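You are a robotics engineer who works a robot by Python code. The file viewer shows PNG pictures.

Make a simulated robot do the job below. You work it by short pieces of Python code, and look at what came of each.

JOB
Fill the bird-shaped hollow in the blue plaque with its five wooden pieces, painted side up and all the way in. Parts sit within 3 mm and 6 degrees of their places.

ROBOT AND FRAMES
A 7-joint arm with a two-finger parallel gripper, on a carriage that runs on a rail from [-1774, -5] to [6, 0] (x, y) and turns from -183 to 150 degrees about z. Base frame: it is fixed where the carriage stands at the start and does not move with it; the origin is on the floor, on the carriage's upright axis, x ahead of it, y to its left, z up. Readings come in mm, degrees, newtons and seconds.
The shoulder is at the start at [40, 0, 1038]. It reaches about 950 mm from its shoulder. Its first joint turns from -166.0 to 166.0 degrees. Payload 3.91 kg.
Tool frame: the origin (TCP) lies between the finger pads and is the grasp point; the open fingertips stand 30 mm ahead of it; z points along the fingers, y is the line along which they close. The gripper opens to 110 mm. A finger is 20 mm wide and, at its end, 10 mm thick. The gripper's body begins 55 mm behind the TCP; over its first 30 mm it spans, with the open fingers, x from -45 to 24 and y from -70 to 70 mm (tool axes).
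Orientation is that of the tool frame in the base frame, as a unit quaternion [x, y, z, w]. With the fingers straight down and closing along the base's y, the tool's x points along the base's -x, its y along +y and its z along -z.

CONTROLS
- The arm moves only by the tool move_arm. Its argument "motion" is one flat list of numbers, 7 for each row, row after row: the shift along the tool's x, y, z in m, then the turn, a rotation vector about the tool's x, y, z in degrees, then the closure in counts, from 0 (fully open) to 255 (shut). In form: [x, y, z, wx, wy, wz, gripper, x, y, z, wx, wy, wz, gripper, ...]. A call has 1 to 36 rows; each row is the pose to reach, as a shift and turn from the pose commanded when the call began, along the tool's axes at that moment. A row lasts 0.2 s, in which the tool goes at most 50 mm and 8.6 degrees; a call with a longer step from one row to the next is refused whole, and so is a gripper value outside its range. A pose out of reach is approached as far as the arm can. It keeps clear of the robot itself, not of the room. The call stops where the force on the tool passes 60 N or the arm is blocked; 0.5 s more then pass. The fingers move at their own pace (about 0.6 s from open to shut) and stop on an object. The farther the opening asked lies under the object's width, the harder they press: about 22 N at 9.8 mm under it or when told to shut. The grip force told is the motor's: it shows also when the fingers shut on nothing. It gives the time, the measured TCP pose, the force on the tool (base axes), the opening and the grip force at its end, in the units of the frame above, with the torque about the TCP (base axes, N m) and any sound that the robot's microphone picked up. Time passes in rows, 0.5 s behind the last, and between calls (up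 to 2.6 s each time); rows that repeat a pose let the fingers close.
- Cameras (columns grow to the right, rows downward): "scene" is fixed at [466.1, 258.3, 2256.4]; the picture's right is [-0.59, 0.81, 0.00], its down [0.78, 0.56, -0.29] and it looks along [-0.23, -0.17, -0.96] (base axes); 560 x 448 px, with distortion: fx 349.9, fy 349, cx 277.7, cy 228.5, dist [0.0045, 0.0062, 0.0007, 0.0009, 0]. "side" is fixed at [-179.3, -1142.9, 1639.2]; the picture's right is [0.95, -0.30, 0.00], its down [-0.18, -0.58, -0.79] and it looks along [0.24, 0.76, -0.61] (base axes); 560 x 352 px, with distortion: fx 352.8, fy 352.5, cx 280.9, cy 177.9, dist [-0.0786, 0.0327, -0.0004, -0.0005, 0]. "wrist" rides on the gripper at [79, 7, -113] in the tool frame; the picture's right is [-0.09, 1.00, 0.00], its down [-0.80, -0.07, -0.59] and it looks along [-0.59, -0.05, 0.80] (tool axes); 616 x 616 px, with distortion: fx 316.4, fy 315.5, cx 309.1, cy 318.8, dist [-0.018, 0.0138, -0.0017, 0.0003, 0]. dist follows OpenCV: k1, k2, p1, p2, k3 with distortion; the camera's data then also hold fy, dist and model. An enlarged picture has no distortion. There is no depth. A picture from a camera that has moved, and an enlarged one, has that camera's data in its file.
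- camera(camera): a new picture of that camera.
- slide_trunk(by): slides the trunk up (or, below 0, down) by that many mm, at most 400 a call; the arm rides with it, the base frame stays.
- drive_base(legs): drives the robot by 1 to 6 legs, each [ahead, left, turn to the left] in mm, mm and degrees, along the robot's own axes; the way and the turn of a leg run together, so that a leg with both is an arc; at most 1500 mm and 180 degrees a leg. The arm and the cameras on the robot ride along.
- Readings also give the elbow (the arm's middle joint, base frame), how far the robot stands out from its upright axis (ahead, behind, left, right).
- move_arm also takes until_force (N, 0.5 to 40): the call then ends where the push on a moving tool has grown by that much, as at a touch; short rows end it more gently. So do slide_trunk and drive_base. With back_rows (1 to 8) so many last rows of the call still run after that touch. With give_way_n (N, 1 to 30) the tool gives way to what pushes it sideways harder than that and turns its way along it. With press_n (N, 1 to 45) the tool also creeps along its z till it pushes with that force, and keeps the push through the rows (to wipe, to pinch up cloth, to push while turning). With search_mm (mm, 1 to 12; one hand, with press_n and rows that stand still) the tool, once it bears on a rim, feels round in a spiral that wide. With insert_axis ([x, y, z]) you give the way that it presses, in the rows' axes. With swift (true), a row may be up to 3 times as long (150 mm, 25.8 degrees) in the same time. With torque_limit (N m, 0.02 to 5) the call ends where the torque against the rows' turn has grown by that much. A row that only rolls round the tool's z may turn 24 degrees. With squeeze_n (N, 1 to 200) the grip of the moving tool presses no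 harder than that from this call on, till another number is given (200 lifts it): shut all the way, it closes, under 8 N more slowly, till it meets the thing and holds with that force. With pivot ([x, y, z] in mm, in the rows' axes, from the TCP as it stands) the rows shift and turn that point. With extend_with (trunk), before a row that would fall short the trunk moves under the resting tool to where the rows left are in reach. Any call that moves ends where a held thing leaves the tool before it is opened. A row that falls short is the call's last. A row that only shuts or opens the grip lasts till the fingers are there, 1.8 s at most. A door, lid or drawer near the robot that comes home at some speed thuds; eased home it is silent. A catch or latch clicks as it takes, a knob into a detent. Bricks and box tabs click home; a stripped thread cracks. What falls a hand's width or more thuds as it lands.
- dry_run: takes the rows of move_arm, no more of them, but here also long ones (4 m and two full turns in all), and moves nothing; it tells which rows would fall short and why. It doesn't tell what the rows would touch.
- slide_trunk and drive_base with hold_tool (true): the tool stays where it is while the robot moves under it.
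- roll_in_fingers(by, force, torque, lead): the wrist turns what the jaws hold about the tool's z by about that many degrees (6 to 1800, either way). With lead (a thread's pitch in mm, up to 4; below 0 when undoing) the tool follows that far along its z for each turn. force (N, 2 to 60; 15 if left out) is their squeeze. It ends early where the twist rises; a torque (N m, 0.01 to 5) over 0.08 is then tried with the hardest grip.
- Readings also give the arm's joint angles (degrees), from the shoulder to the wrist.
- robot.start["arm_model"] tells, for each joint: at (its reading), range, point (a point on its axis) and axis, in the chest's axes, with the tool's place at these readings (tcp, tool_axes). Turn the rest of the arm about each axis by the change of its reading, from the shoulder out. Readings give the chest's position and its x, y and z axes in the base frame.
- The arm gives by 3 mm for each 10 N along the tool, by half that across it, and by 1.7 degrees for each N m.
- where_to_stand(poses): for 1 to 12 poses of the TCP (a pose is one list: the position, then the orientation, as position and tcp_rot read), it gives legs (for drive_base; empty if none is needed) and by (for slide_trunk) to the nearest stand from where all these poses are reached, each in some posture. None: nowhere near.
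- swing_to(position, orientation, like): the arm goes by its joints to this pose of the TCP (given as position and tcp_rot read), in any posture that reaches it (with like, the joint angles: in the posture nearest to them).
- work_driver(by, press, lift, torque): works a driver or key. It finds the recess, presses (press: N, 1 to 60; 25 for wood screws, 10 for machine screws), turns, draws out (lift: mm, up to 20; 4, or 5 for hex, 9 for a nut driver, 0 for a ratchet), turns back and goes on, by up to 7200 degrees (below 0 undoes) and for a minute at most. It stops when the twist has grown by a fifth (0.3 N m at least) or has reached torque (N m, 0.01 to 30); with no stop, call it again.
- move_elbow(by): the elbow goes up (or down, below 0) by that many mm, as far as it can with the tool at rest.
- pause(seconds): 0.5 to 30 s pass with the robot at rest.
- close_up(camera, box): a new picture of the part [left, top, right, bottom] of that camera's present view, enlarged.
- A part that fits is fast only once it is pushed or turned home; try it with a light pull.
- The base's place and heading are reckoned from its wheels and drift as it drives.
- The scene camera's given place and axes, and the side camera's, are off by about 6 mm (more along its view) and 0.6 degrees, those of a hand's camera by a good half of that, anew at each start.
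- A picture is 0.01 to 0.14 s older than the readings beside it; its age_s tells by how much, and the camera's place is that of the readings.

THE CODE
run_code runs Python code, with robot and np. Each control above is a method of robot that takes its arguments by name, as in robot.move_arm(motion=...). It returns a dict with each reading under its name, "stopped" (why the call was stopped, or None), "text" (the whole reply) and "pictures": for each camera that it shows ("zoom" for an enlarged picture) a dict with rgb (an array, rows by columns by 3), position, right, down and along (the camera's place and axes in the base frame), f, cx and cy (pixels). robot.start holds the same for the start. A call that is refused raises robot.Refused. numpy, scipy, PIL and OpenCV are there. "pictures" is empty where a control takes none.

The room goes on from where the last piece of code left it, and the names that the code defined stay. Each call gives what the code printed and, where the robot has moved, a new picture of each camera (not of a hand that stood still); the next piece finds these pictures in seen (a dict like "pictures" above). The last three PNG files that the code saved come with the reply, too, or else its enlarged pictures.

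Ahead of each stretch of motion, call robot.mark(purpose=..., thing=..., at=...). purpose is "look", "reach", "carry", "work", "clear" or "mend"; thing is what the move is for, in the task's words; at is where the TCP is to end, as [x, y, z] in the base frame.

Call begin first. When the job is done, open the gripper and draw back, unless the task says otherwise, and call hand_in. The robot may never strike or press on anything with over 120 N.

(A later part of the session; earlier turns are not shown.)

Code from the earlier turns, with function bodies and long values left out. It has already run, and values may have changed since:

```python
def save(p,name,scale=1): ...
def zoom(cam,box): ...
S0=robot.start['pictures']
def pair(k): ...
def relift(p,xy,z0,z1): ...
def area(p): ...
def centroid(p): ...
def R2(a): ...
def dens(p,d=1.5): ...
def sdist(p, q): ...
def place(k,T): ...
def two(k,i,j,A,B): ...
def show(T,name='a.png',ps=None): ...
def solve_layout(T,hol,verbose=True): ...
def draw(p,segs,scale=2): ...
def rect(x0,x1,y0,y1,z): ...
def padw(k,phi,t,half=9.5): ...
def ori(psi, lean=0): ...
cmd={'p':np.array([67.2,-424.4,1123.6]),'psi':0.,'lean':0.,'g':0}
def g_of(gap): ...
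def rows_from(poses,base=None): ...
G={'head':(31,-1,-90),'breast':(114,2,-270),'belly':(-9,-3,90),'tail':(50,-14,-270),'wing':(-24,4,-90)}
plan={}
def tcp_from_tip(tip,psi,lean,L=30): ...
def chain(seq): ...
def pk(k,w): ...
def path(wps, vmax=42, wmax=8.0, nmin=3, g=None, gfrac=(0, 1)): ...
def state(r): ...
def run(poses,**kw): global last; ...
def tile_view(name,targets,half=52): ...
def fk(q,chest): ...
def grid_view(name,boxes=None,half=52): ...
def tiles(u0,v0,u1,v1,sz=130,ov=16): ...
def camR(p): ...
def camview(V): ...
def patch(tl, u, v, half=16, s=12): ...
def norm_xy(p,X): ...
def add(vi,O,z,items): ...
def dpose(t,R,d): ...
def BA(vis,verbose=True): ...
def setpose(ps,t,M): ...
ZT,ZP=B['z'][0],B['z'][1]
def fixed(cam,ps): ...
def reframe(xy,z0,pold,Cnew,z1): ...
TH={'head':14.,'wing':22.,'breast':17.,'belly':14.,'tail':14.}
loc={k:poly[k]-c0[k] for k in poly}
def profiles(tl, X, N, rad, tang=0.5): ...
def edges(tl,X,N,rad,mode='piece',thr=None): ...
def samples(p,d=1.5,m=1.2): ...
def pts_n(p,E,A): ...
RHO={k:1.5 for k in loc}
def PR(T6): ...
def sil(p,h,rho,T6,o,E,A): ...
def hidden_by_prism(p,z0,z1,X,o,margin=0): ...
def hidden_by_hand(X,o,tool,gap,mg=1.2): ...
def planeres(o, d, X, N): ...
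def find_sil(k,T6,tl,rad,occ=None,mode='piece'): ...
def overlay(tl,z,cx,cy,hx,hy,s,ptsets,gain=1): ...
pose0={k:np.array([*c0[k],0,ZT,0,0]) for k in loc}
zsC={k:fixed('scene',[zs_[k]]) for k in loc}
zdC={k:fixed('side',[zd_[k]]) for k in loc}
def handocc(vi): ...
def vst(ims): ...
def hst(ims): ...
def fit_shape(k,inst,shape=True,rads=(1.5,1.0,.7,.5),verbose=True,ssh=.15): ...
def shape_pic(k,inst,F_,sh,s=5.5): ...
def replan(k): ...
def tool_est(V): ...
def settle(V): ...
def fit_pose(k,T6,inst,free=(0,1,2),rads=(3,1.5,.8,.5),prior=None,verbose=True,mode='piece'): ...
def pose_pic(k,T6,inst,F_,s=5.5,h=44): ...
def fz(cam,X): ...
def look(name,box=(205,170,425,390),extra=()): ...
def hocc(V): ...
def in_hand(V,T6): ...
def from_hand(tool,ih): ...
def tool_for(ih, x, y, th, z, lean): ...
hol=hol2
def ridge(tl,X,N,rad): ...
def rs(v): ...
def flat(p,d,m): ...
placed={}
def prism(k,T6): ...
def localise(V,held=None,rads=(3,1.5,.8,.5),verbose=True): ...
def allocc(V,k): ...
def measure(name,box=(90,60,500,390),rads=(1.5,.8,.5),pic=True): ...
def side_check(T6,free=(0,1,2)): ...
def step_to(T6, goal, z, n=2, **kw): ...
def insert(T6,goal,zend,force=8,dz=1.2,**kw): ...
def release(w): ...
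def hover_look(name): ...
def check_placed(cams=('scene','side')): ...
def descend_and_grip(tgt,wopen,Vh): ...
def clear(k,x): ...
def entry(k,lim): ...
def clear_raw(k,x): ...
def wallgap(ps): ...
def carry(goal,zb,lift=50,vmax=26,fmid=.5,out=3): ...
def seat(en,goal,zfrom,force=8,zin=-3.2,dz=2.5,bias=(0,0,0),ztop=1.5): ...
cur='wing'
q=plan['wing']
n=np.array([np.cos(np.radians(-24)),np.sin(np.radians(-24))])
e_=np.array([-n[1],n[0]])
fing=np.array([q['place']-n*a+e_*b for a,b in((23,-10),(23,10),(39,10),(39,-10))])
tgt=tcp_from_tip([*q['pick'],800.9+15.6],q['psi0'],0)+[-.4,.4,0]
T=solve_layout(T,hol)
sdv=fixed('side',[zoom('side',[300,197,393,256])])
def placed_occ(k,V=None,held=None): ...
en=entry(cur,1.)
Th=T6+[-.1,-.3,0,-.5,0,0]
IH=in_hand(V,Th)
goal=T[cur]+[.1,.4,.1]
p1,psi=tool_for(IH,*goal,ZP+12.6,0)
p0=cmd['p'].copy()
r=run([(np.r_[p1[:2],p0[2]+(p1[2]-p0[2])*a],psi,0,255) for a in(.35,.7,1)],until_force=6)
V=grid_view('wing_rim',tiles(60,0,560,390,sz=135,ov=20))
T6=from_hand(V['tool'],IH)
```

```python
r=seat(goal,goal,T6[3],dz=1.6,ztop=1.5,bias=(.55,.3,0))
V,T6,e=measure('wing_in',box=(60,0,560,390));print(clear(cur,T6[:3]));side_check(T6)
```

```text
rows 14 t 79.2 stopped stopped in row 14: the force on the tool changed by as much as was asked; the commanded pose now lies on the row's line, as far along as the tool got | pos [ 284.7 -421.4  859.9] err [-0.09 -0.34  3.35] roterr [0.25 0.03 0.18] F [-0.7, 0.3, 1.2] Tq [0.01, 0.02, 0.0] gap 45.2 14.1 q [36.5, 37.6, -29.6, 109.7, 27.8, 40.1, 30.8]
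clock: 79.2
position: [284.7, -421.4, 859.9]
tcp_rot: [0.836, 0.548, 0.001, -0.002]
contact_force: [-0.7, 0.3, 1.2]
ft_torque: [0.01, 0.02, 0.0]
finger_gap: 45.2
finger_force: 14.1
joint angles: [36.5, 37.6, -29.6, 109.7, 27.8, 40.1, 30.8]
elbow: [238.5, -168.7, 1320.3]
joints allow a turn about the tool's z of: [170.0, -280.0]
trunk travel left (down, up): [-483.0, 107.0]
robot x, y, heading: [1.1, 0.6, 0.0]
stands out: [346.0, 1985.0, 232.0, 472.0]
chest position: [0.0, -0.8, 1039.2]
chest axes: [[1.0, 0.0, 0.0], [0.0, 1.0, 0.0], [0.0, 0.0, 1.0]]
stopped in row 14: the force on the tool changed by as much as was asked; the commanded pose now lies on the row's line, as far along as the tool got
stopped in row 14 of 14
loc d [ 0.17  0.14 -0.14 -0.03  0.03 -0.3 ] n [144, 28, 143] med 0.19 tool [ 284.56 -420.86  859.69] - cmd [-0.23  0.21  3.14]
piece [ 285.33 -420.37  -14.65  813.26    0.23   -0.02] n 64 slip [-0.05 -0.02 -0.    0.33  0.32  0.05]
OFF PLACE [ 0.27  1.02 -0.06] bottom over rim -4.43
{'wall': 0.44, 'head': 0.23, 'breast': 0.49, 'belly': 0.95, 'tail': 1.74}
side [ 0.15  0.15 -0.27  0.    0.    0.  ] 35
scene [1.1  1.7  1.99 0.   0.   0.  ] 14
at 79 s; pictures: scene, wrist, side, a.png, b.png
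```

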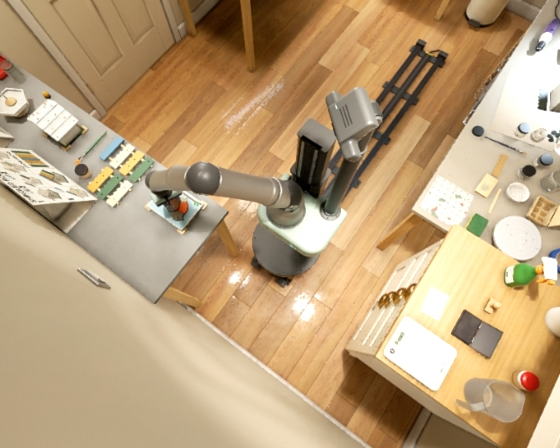

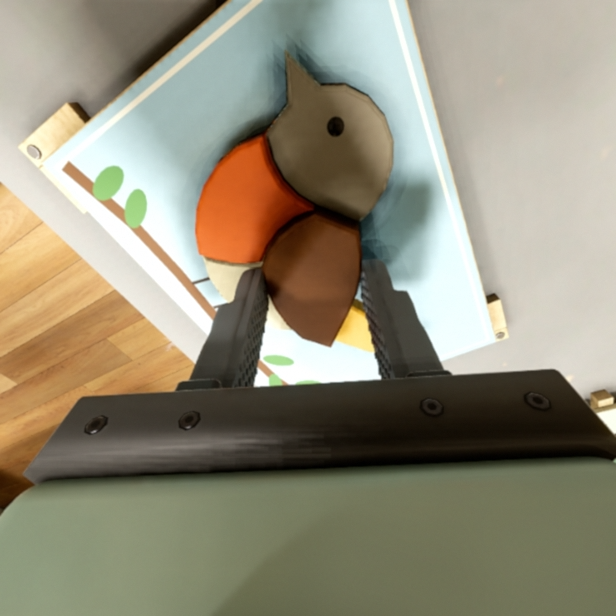

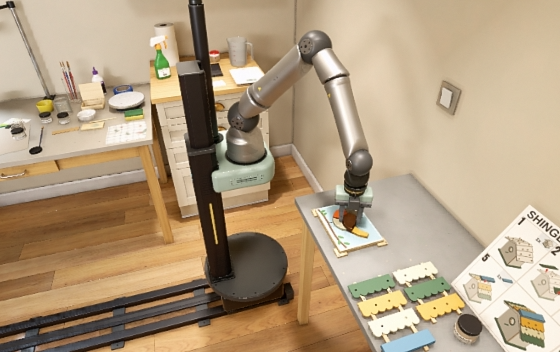

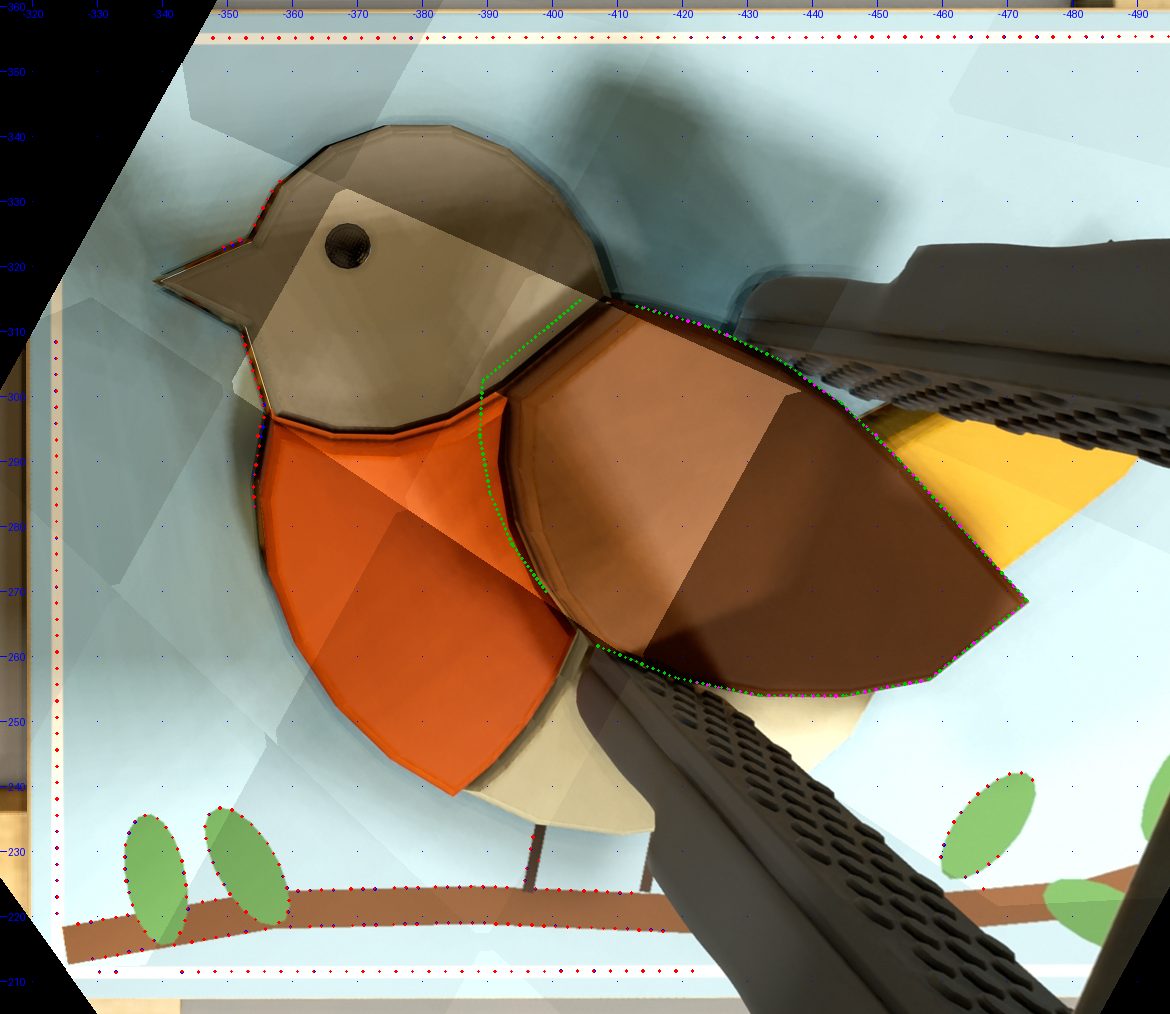

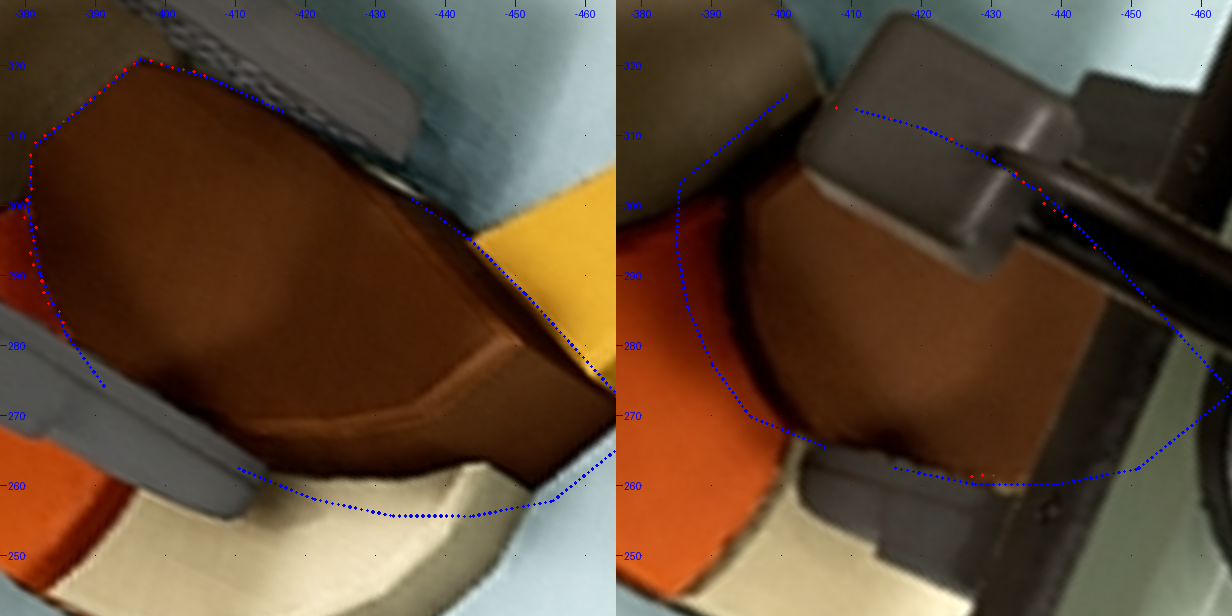

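```python
placed['wing']=T6.copy();cmd['p'][2]=V['tool'][0][2]-.3
release(52)
p0=cmd['p'].copy();end=np.array([296.,-396.,965.])
robot.mark(purpose='clear',thing='wing piece',at=[float(x) for x in end])
r=run(path([(p0+[0,0,25],cmd['psi'],0),(end,cmd['psi'],0)],vmax=28,g=0,gfrac=(.35,1)))
V=grid_view('final',tiles(130,90,480,390,sz=125,ov=20));localise(V)
sdv=fixed('side',[zoom('side',[300,197,393,256])]);scv=fixed('scene',[zoom('scene',[135,165,228,240])])
sw=[];ss=[]
for k in placed:
    Tn=np.r_[placed[k][:3],ZP-5.3,0,0]
    T7,F_=fit_pose(k,Tn,[(V['c'],placed_occ(k,V),.1),(sdv,placed_occ(k),.2)],free=(0,1,2,3),rads=(.8,.5),verbose=False)
    print(k,'off place',np.r_[T7[:2]-T[k][:2],(T7[2]-T[k][2]+180)%360-180],'bottom under rim',round(ZP-T7[3],2),[len(f['E']) for f in F_])
    for tl,st in((V['c'],sw),(sdv,ss)):
        X,N,s=sil(loc[k],TH[k],RHO[k],np.r_[T[k],ZP-5.3,0,0],tl[0]['position'],*samples(loc[k],1.5,.2));st.append((X[s>0],(0,0,255)))
save(overlay(V['c'],ZP+8,290,-419,68,92,6.5,sw),'a.png');save(overlay(sdv,ZP+8,290,-419,68,92,6.5,ss),'b.png')
save(hst([sdv[0]['rgb'],scv[0]['rgb']]),'c.png',1.4)
```

```text
rows 1 t 79.7 stopped None | pos [ 283.4 -420.2  859.8] err [-1.39  0.86  0.41] roterr [0.25 0.03 0.18] F [-0.2, -0.3, 0.1] Tq [0.0, -0.03, -0.03] gap 52.2 0.0 q [36.6, 37.5, -29.6, 109.9, 27.9, 40.0, 30.6]
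rows 6 t 81.3 stopped None | pos [ 295.3 -394.9  965.4] err [-0.7  1.1  0.4] roterr [-0.1  -0.06  0.02] F [0.1, -0.1, 0.3] Tq [-0.02, 0.01, 0.01] gap 109.3 0.2 q [27.7, 25.3, -36.3, 109.7, 19.1, 50.8, 40.0]
loc d [ 0.14 -0.05 -0.41 -0.01  0.05 -0.26] n [285, 97, 221] med 0.03 tool [ 295.44 -395.22  964.87] - cmd [-0.56  0.78 -0.13]
head off place [0.37 0.48 0.69] bottom under rim 5.34 [63, 41]
breast off place [-0.28  0.32  1.13] bottom under rim 5.3 [55, 40]
belly off place [ 0.18 -0.3   0.22] bottom under rim 4.97 [40, 43]
tail off place [ 0.25 -0.17  0.8 ] bottom under rim 5.58 [42, 48]
wing off place [ 0.21  1.11 -0.25] bottom under rim 4.58 [78, 50]
at 81 s; pictures: scene, wrist, side, a.png, b.png, c.png
```

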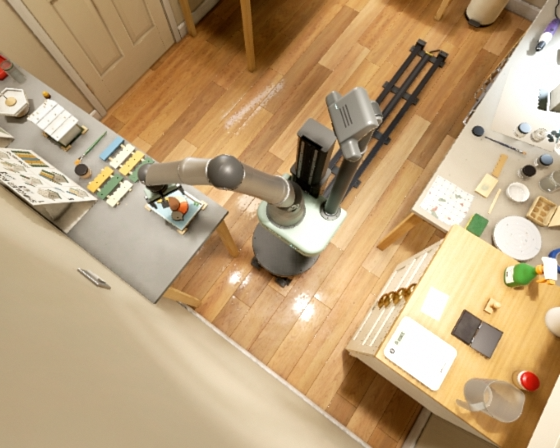

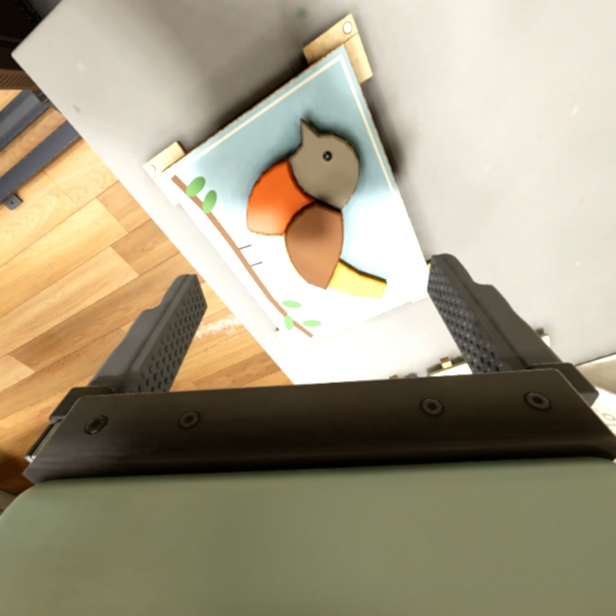

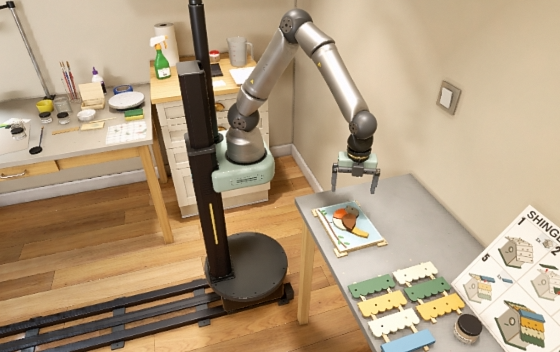

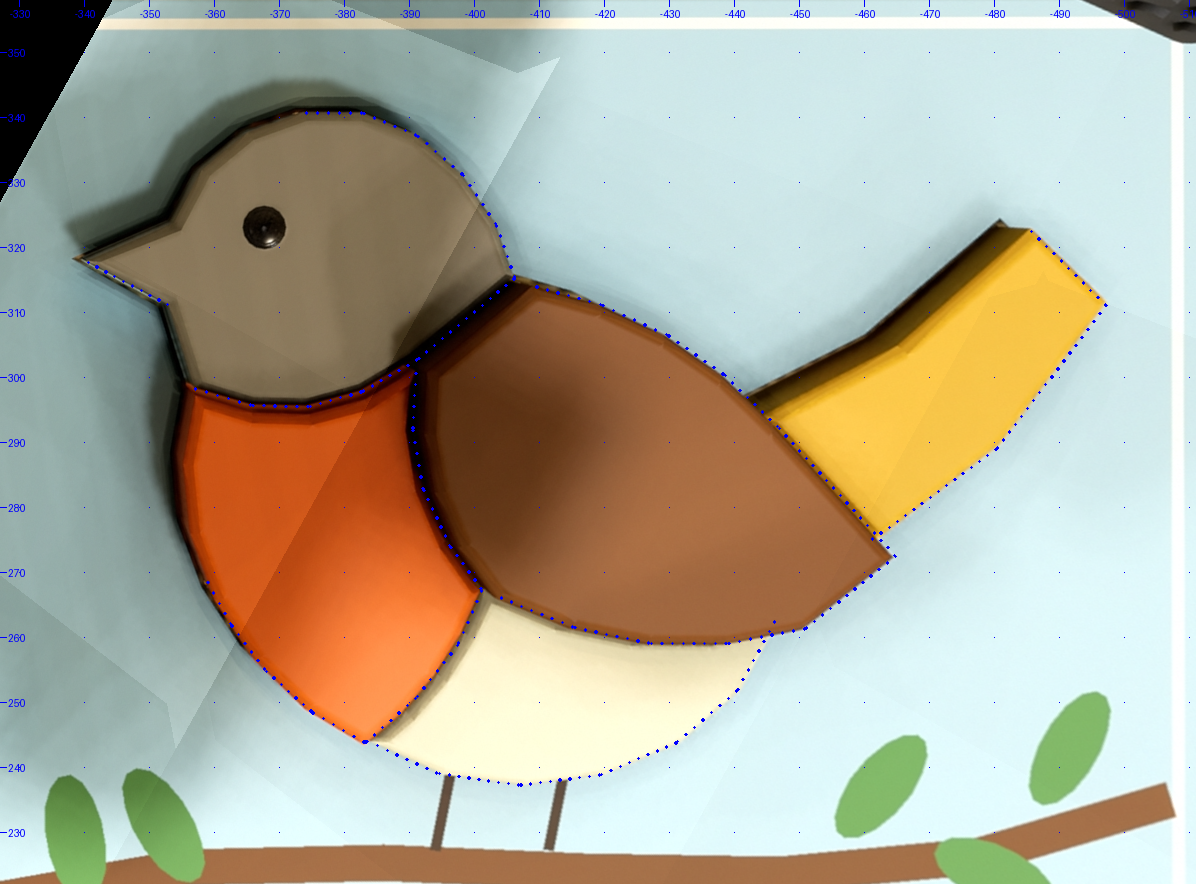

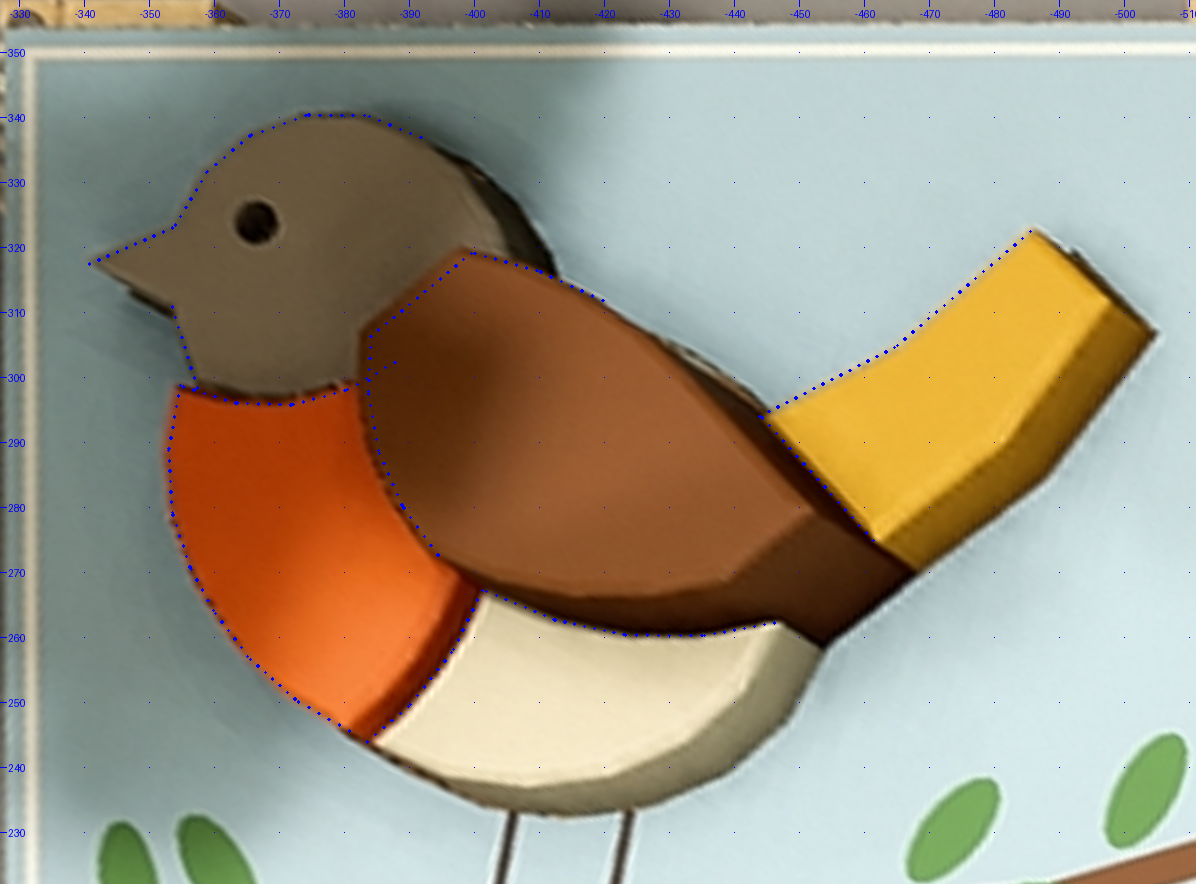

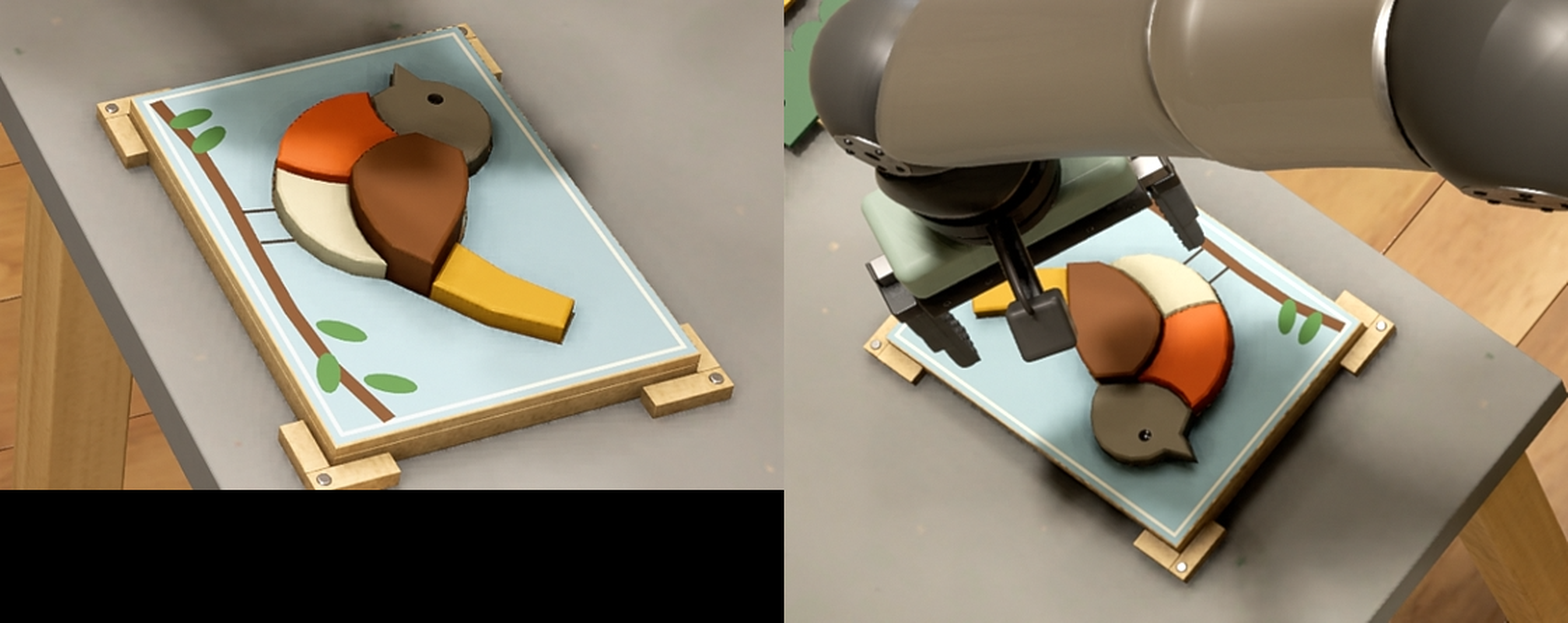

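```python
def top_only(occ): return lambda X,o,s:(s<=0)|(occ(X,o,s) if occ else False)
for k in placed:
    Ta=pose0[k].copy()
    if k=='head': Ta[:3]=[448.46,-397.05,-.22]
    Ta,_=fit_pose(k,Ta,[(zsC[k],top_only(None),.2),(zdC[k],top_only(None),.2)],free=(0,1,2,3),rads=(1,.6),verbose=False)
    Tn=np.r_[placed[k][:3],ZP-5.3,0,0];ins=[(V['c'],top_only(placed_occ(k,V)),.1),(sdv,top_only(placed_occ(k)),.2)]
    Tb,_=fit_pose(k,Tn,ins,free=(0,1,2,3),rads=(.8,.5),verbose=False)
    Tc,_=fit_pose(k,Tb,ins,free=range(6),rads=(.5,),verbose=False,prior=np.array([9,9,9,9,1,1]))
    print(k,'on table',round(Ta[3],2),'now',round(Tb[3],2),'rise',round(Tb[3]-Ta[3],2),'tilt',Tc[4:])
a=S0['scene']['rgb'];b=robot.camera(camera='scene')['pictures']['scene']['rgb'];c=S0['side']['rgb'];d=robot.camera(camera='side')['pictures']['side']['rgb']
save(vst([hst([a,b]),hst([c,d])]),'a.png',1.2)
```

```text
head on table 800.64 now 812.35 rise 11.7 tilt [-0.25  0.1 ]
breast on table 800.51 now 812.39 rise 11.88 tilt [-1.6   0.15]
belly on table 800.26 now 812.72 rise 12.46 tilt [-0.13  0.43]
tail on table 800.2 now 812.11 rise 11.91 tilt [ 0.69 -0.61]
wing on table 800.75 now 813.11 rise 12.36 tilt [-0.01 -0.81]
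at 81 s; pictures: a.png
```

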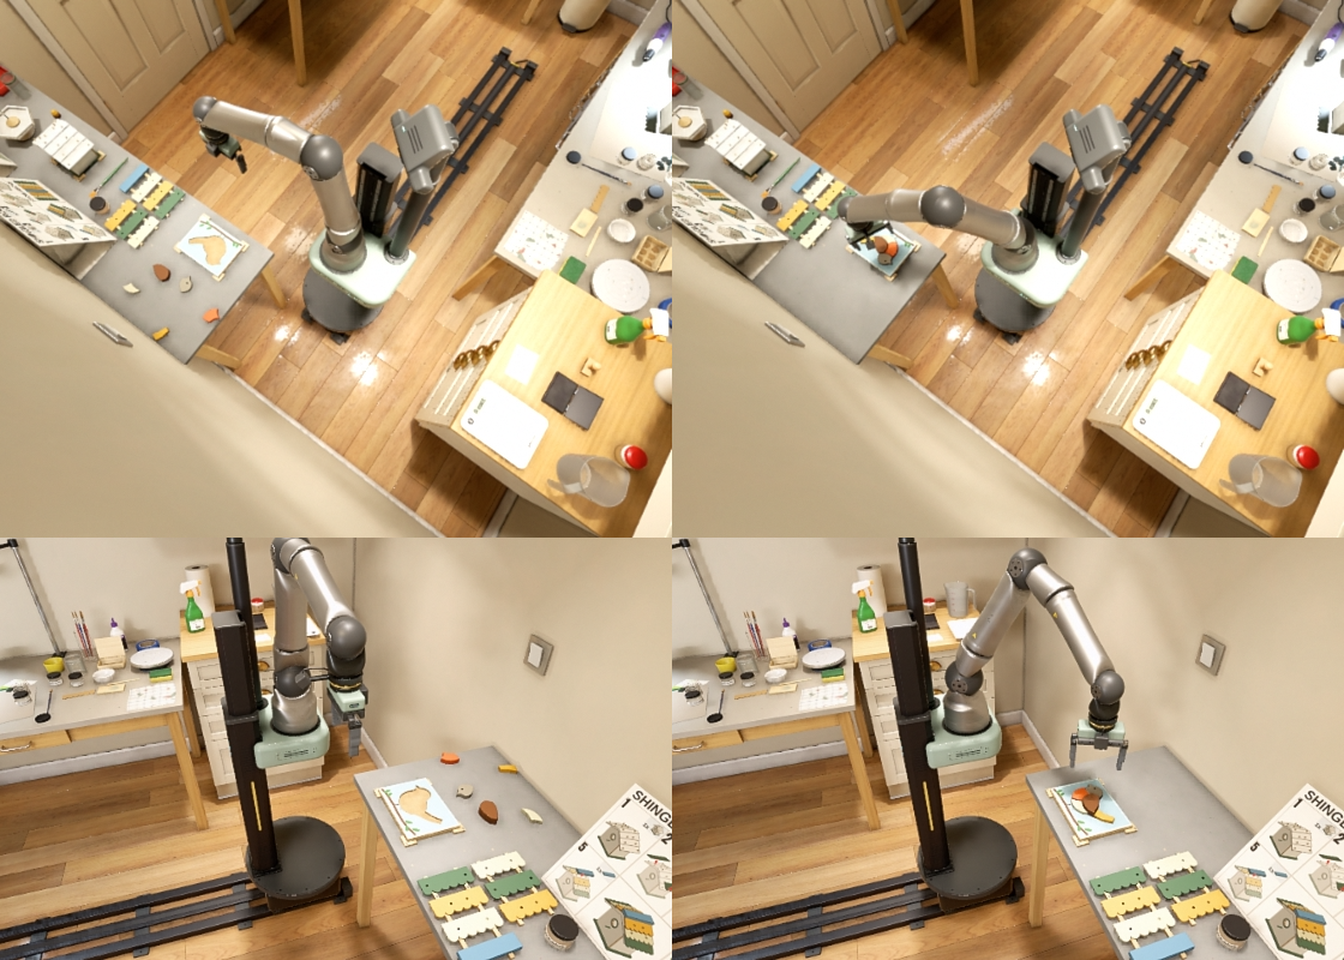

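Request:
hand_in()

```text
Handed in.
```

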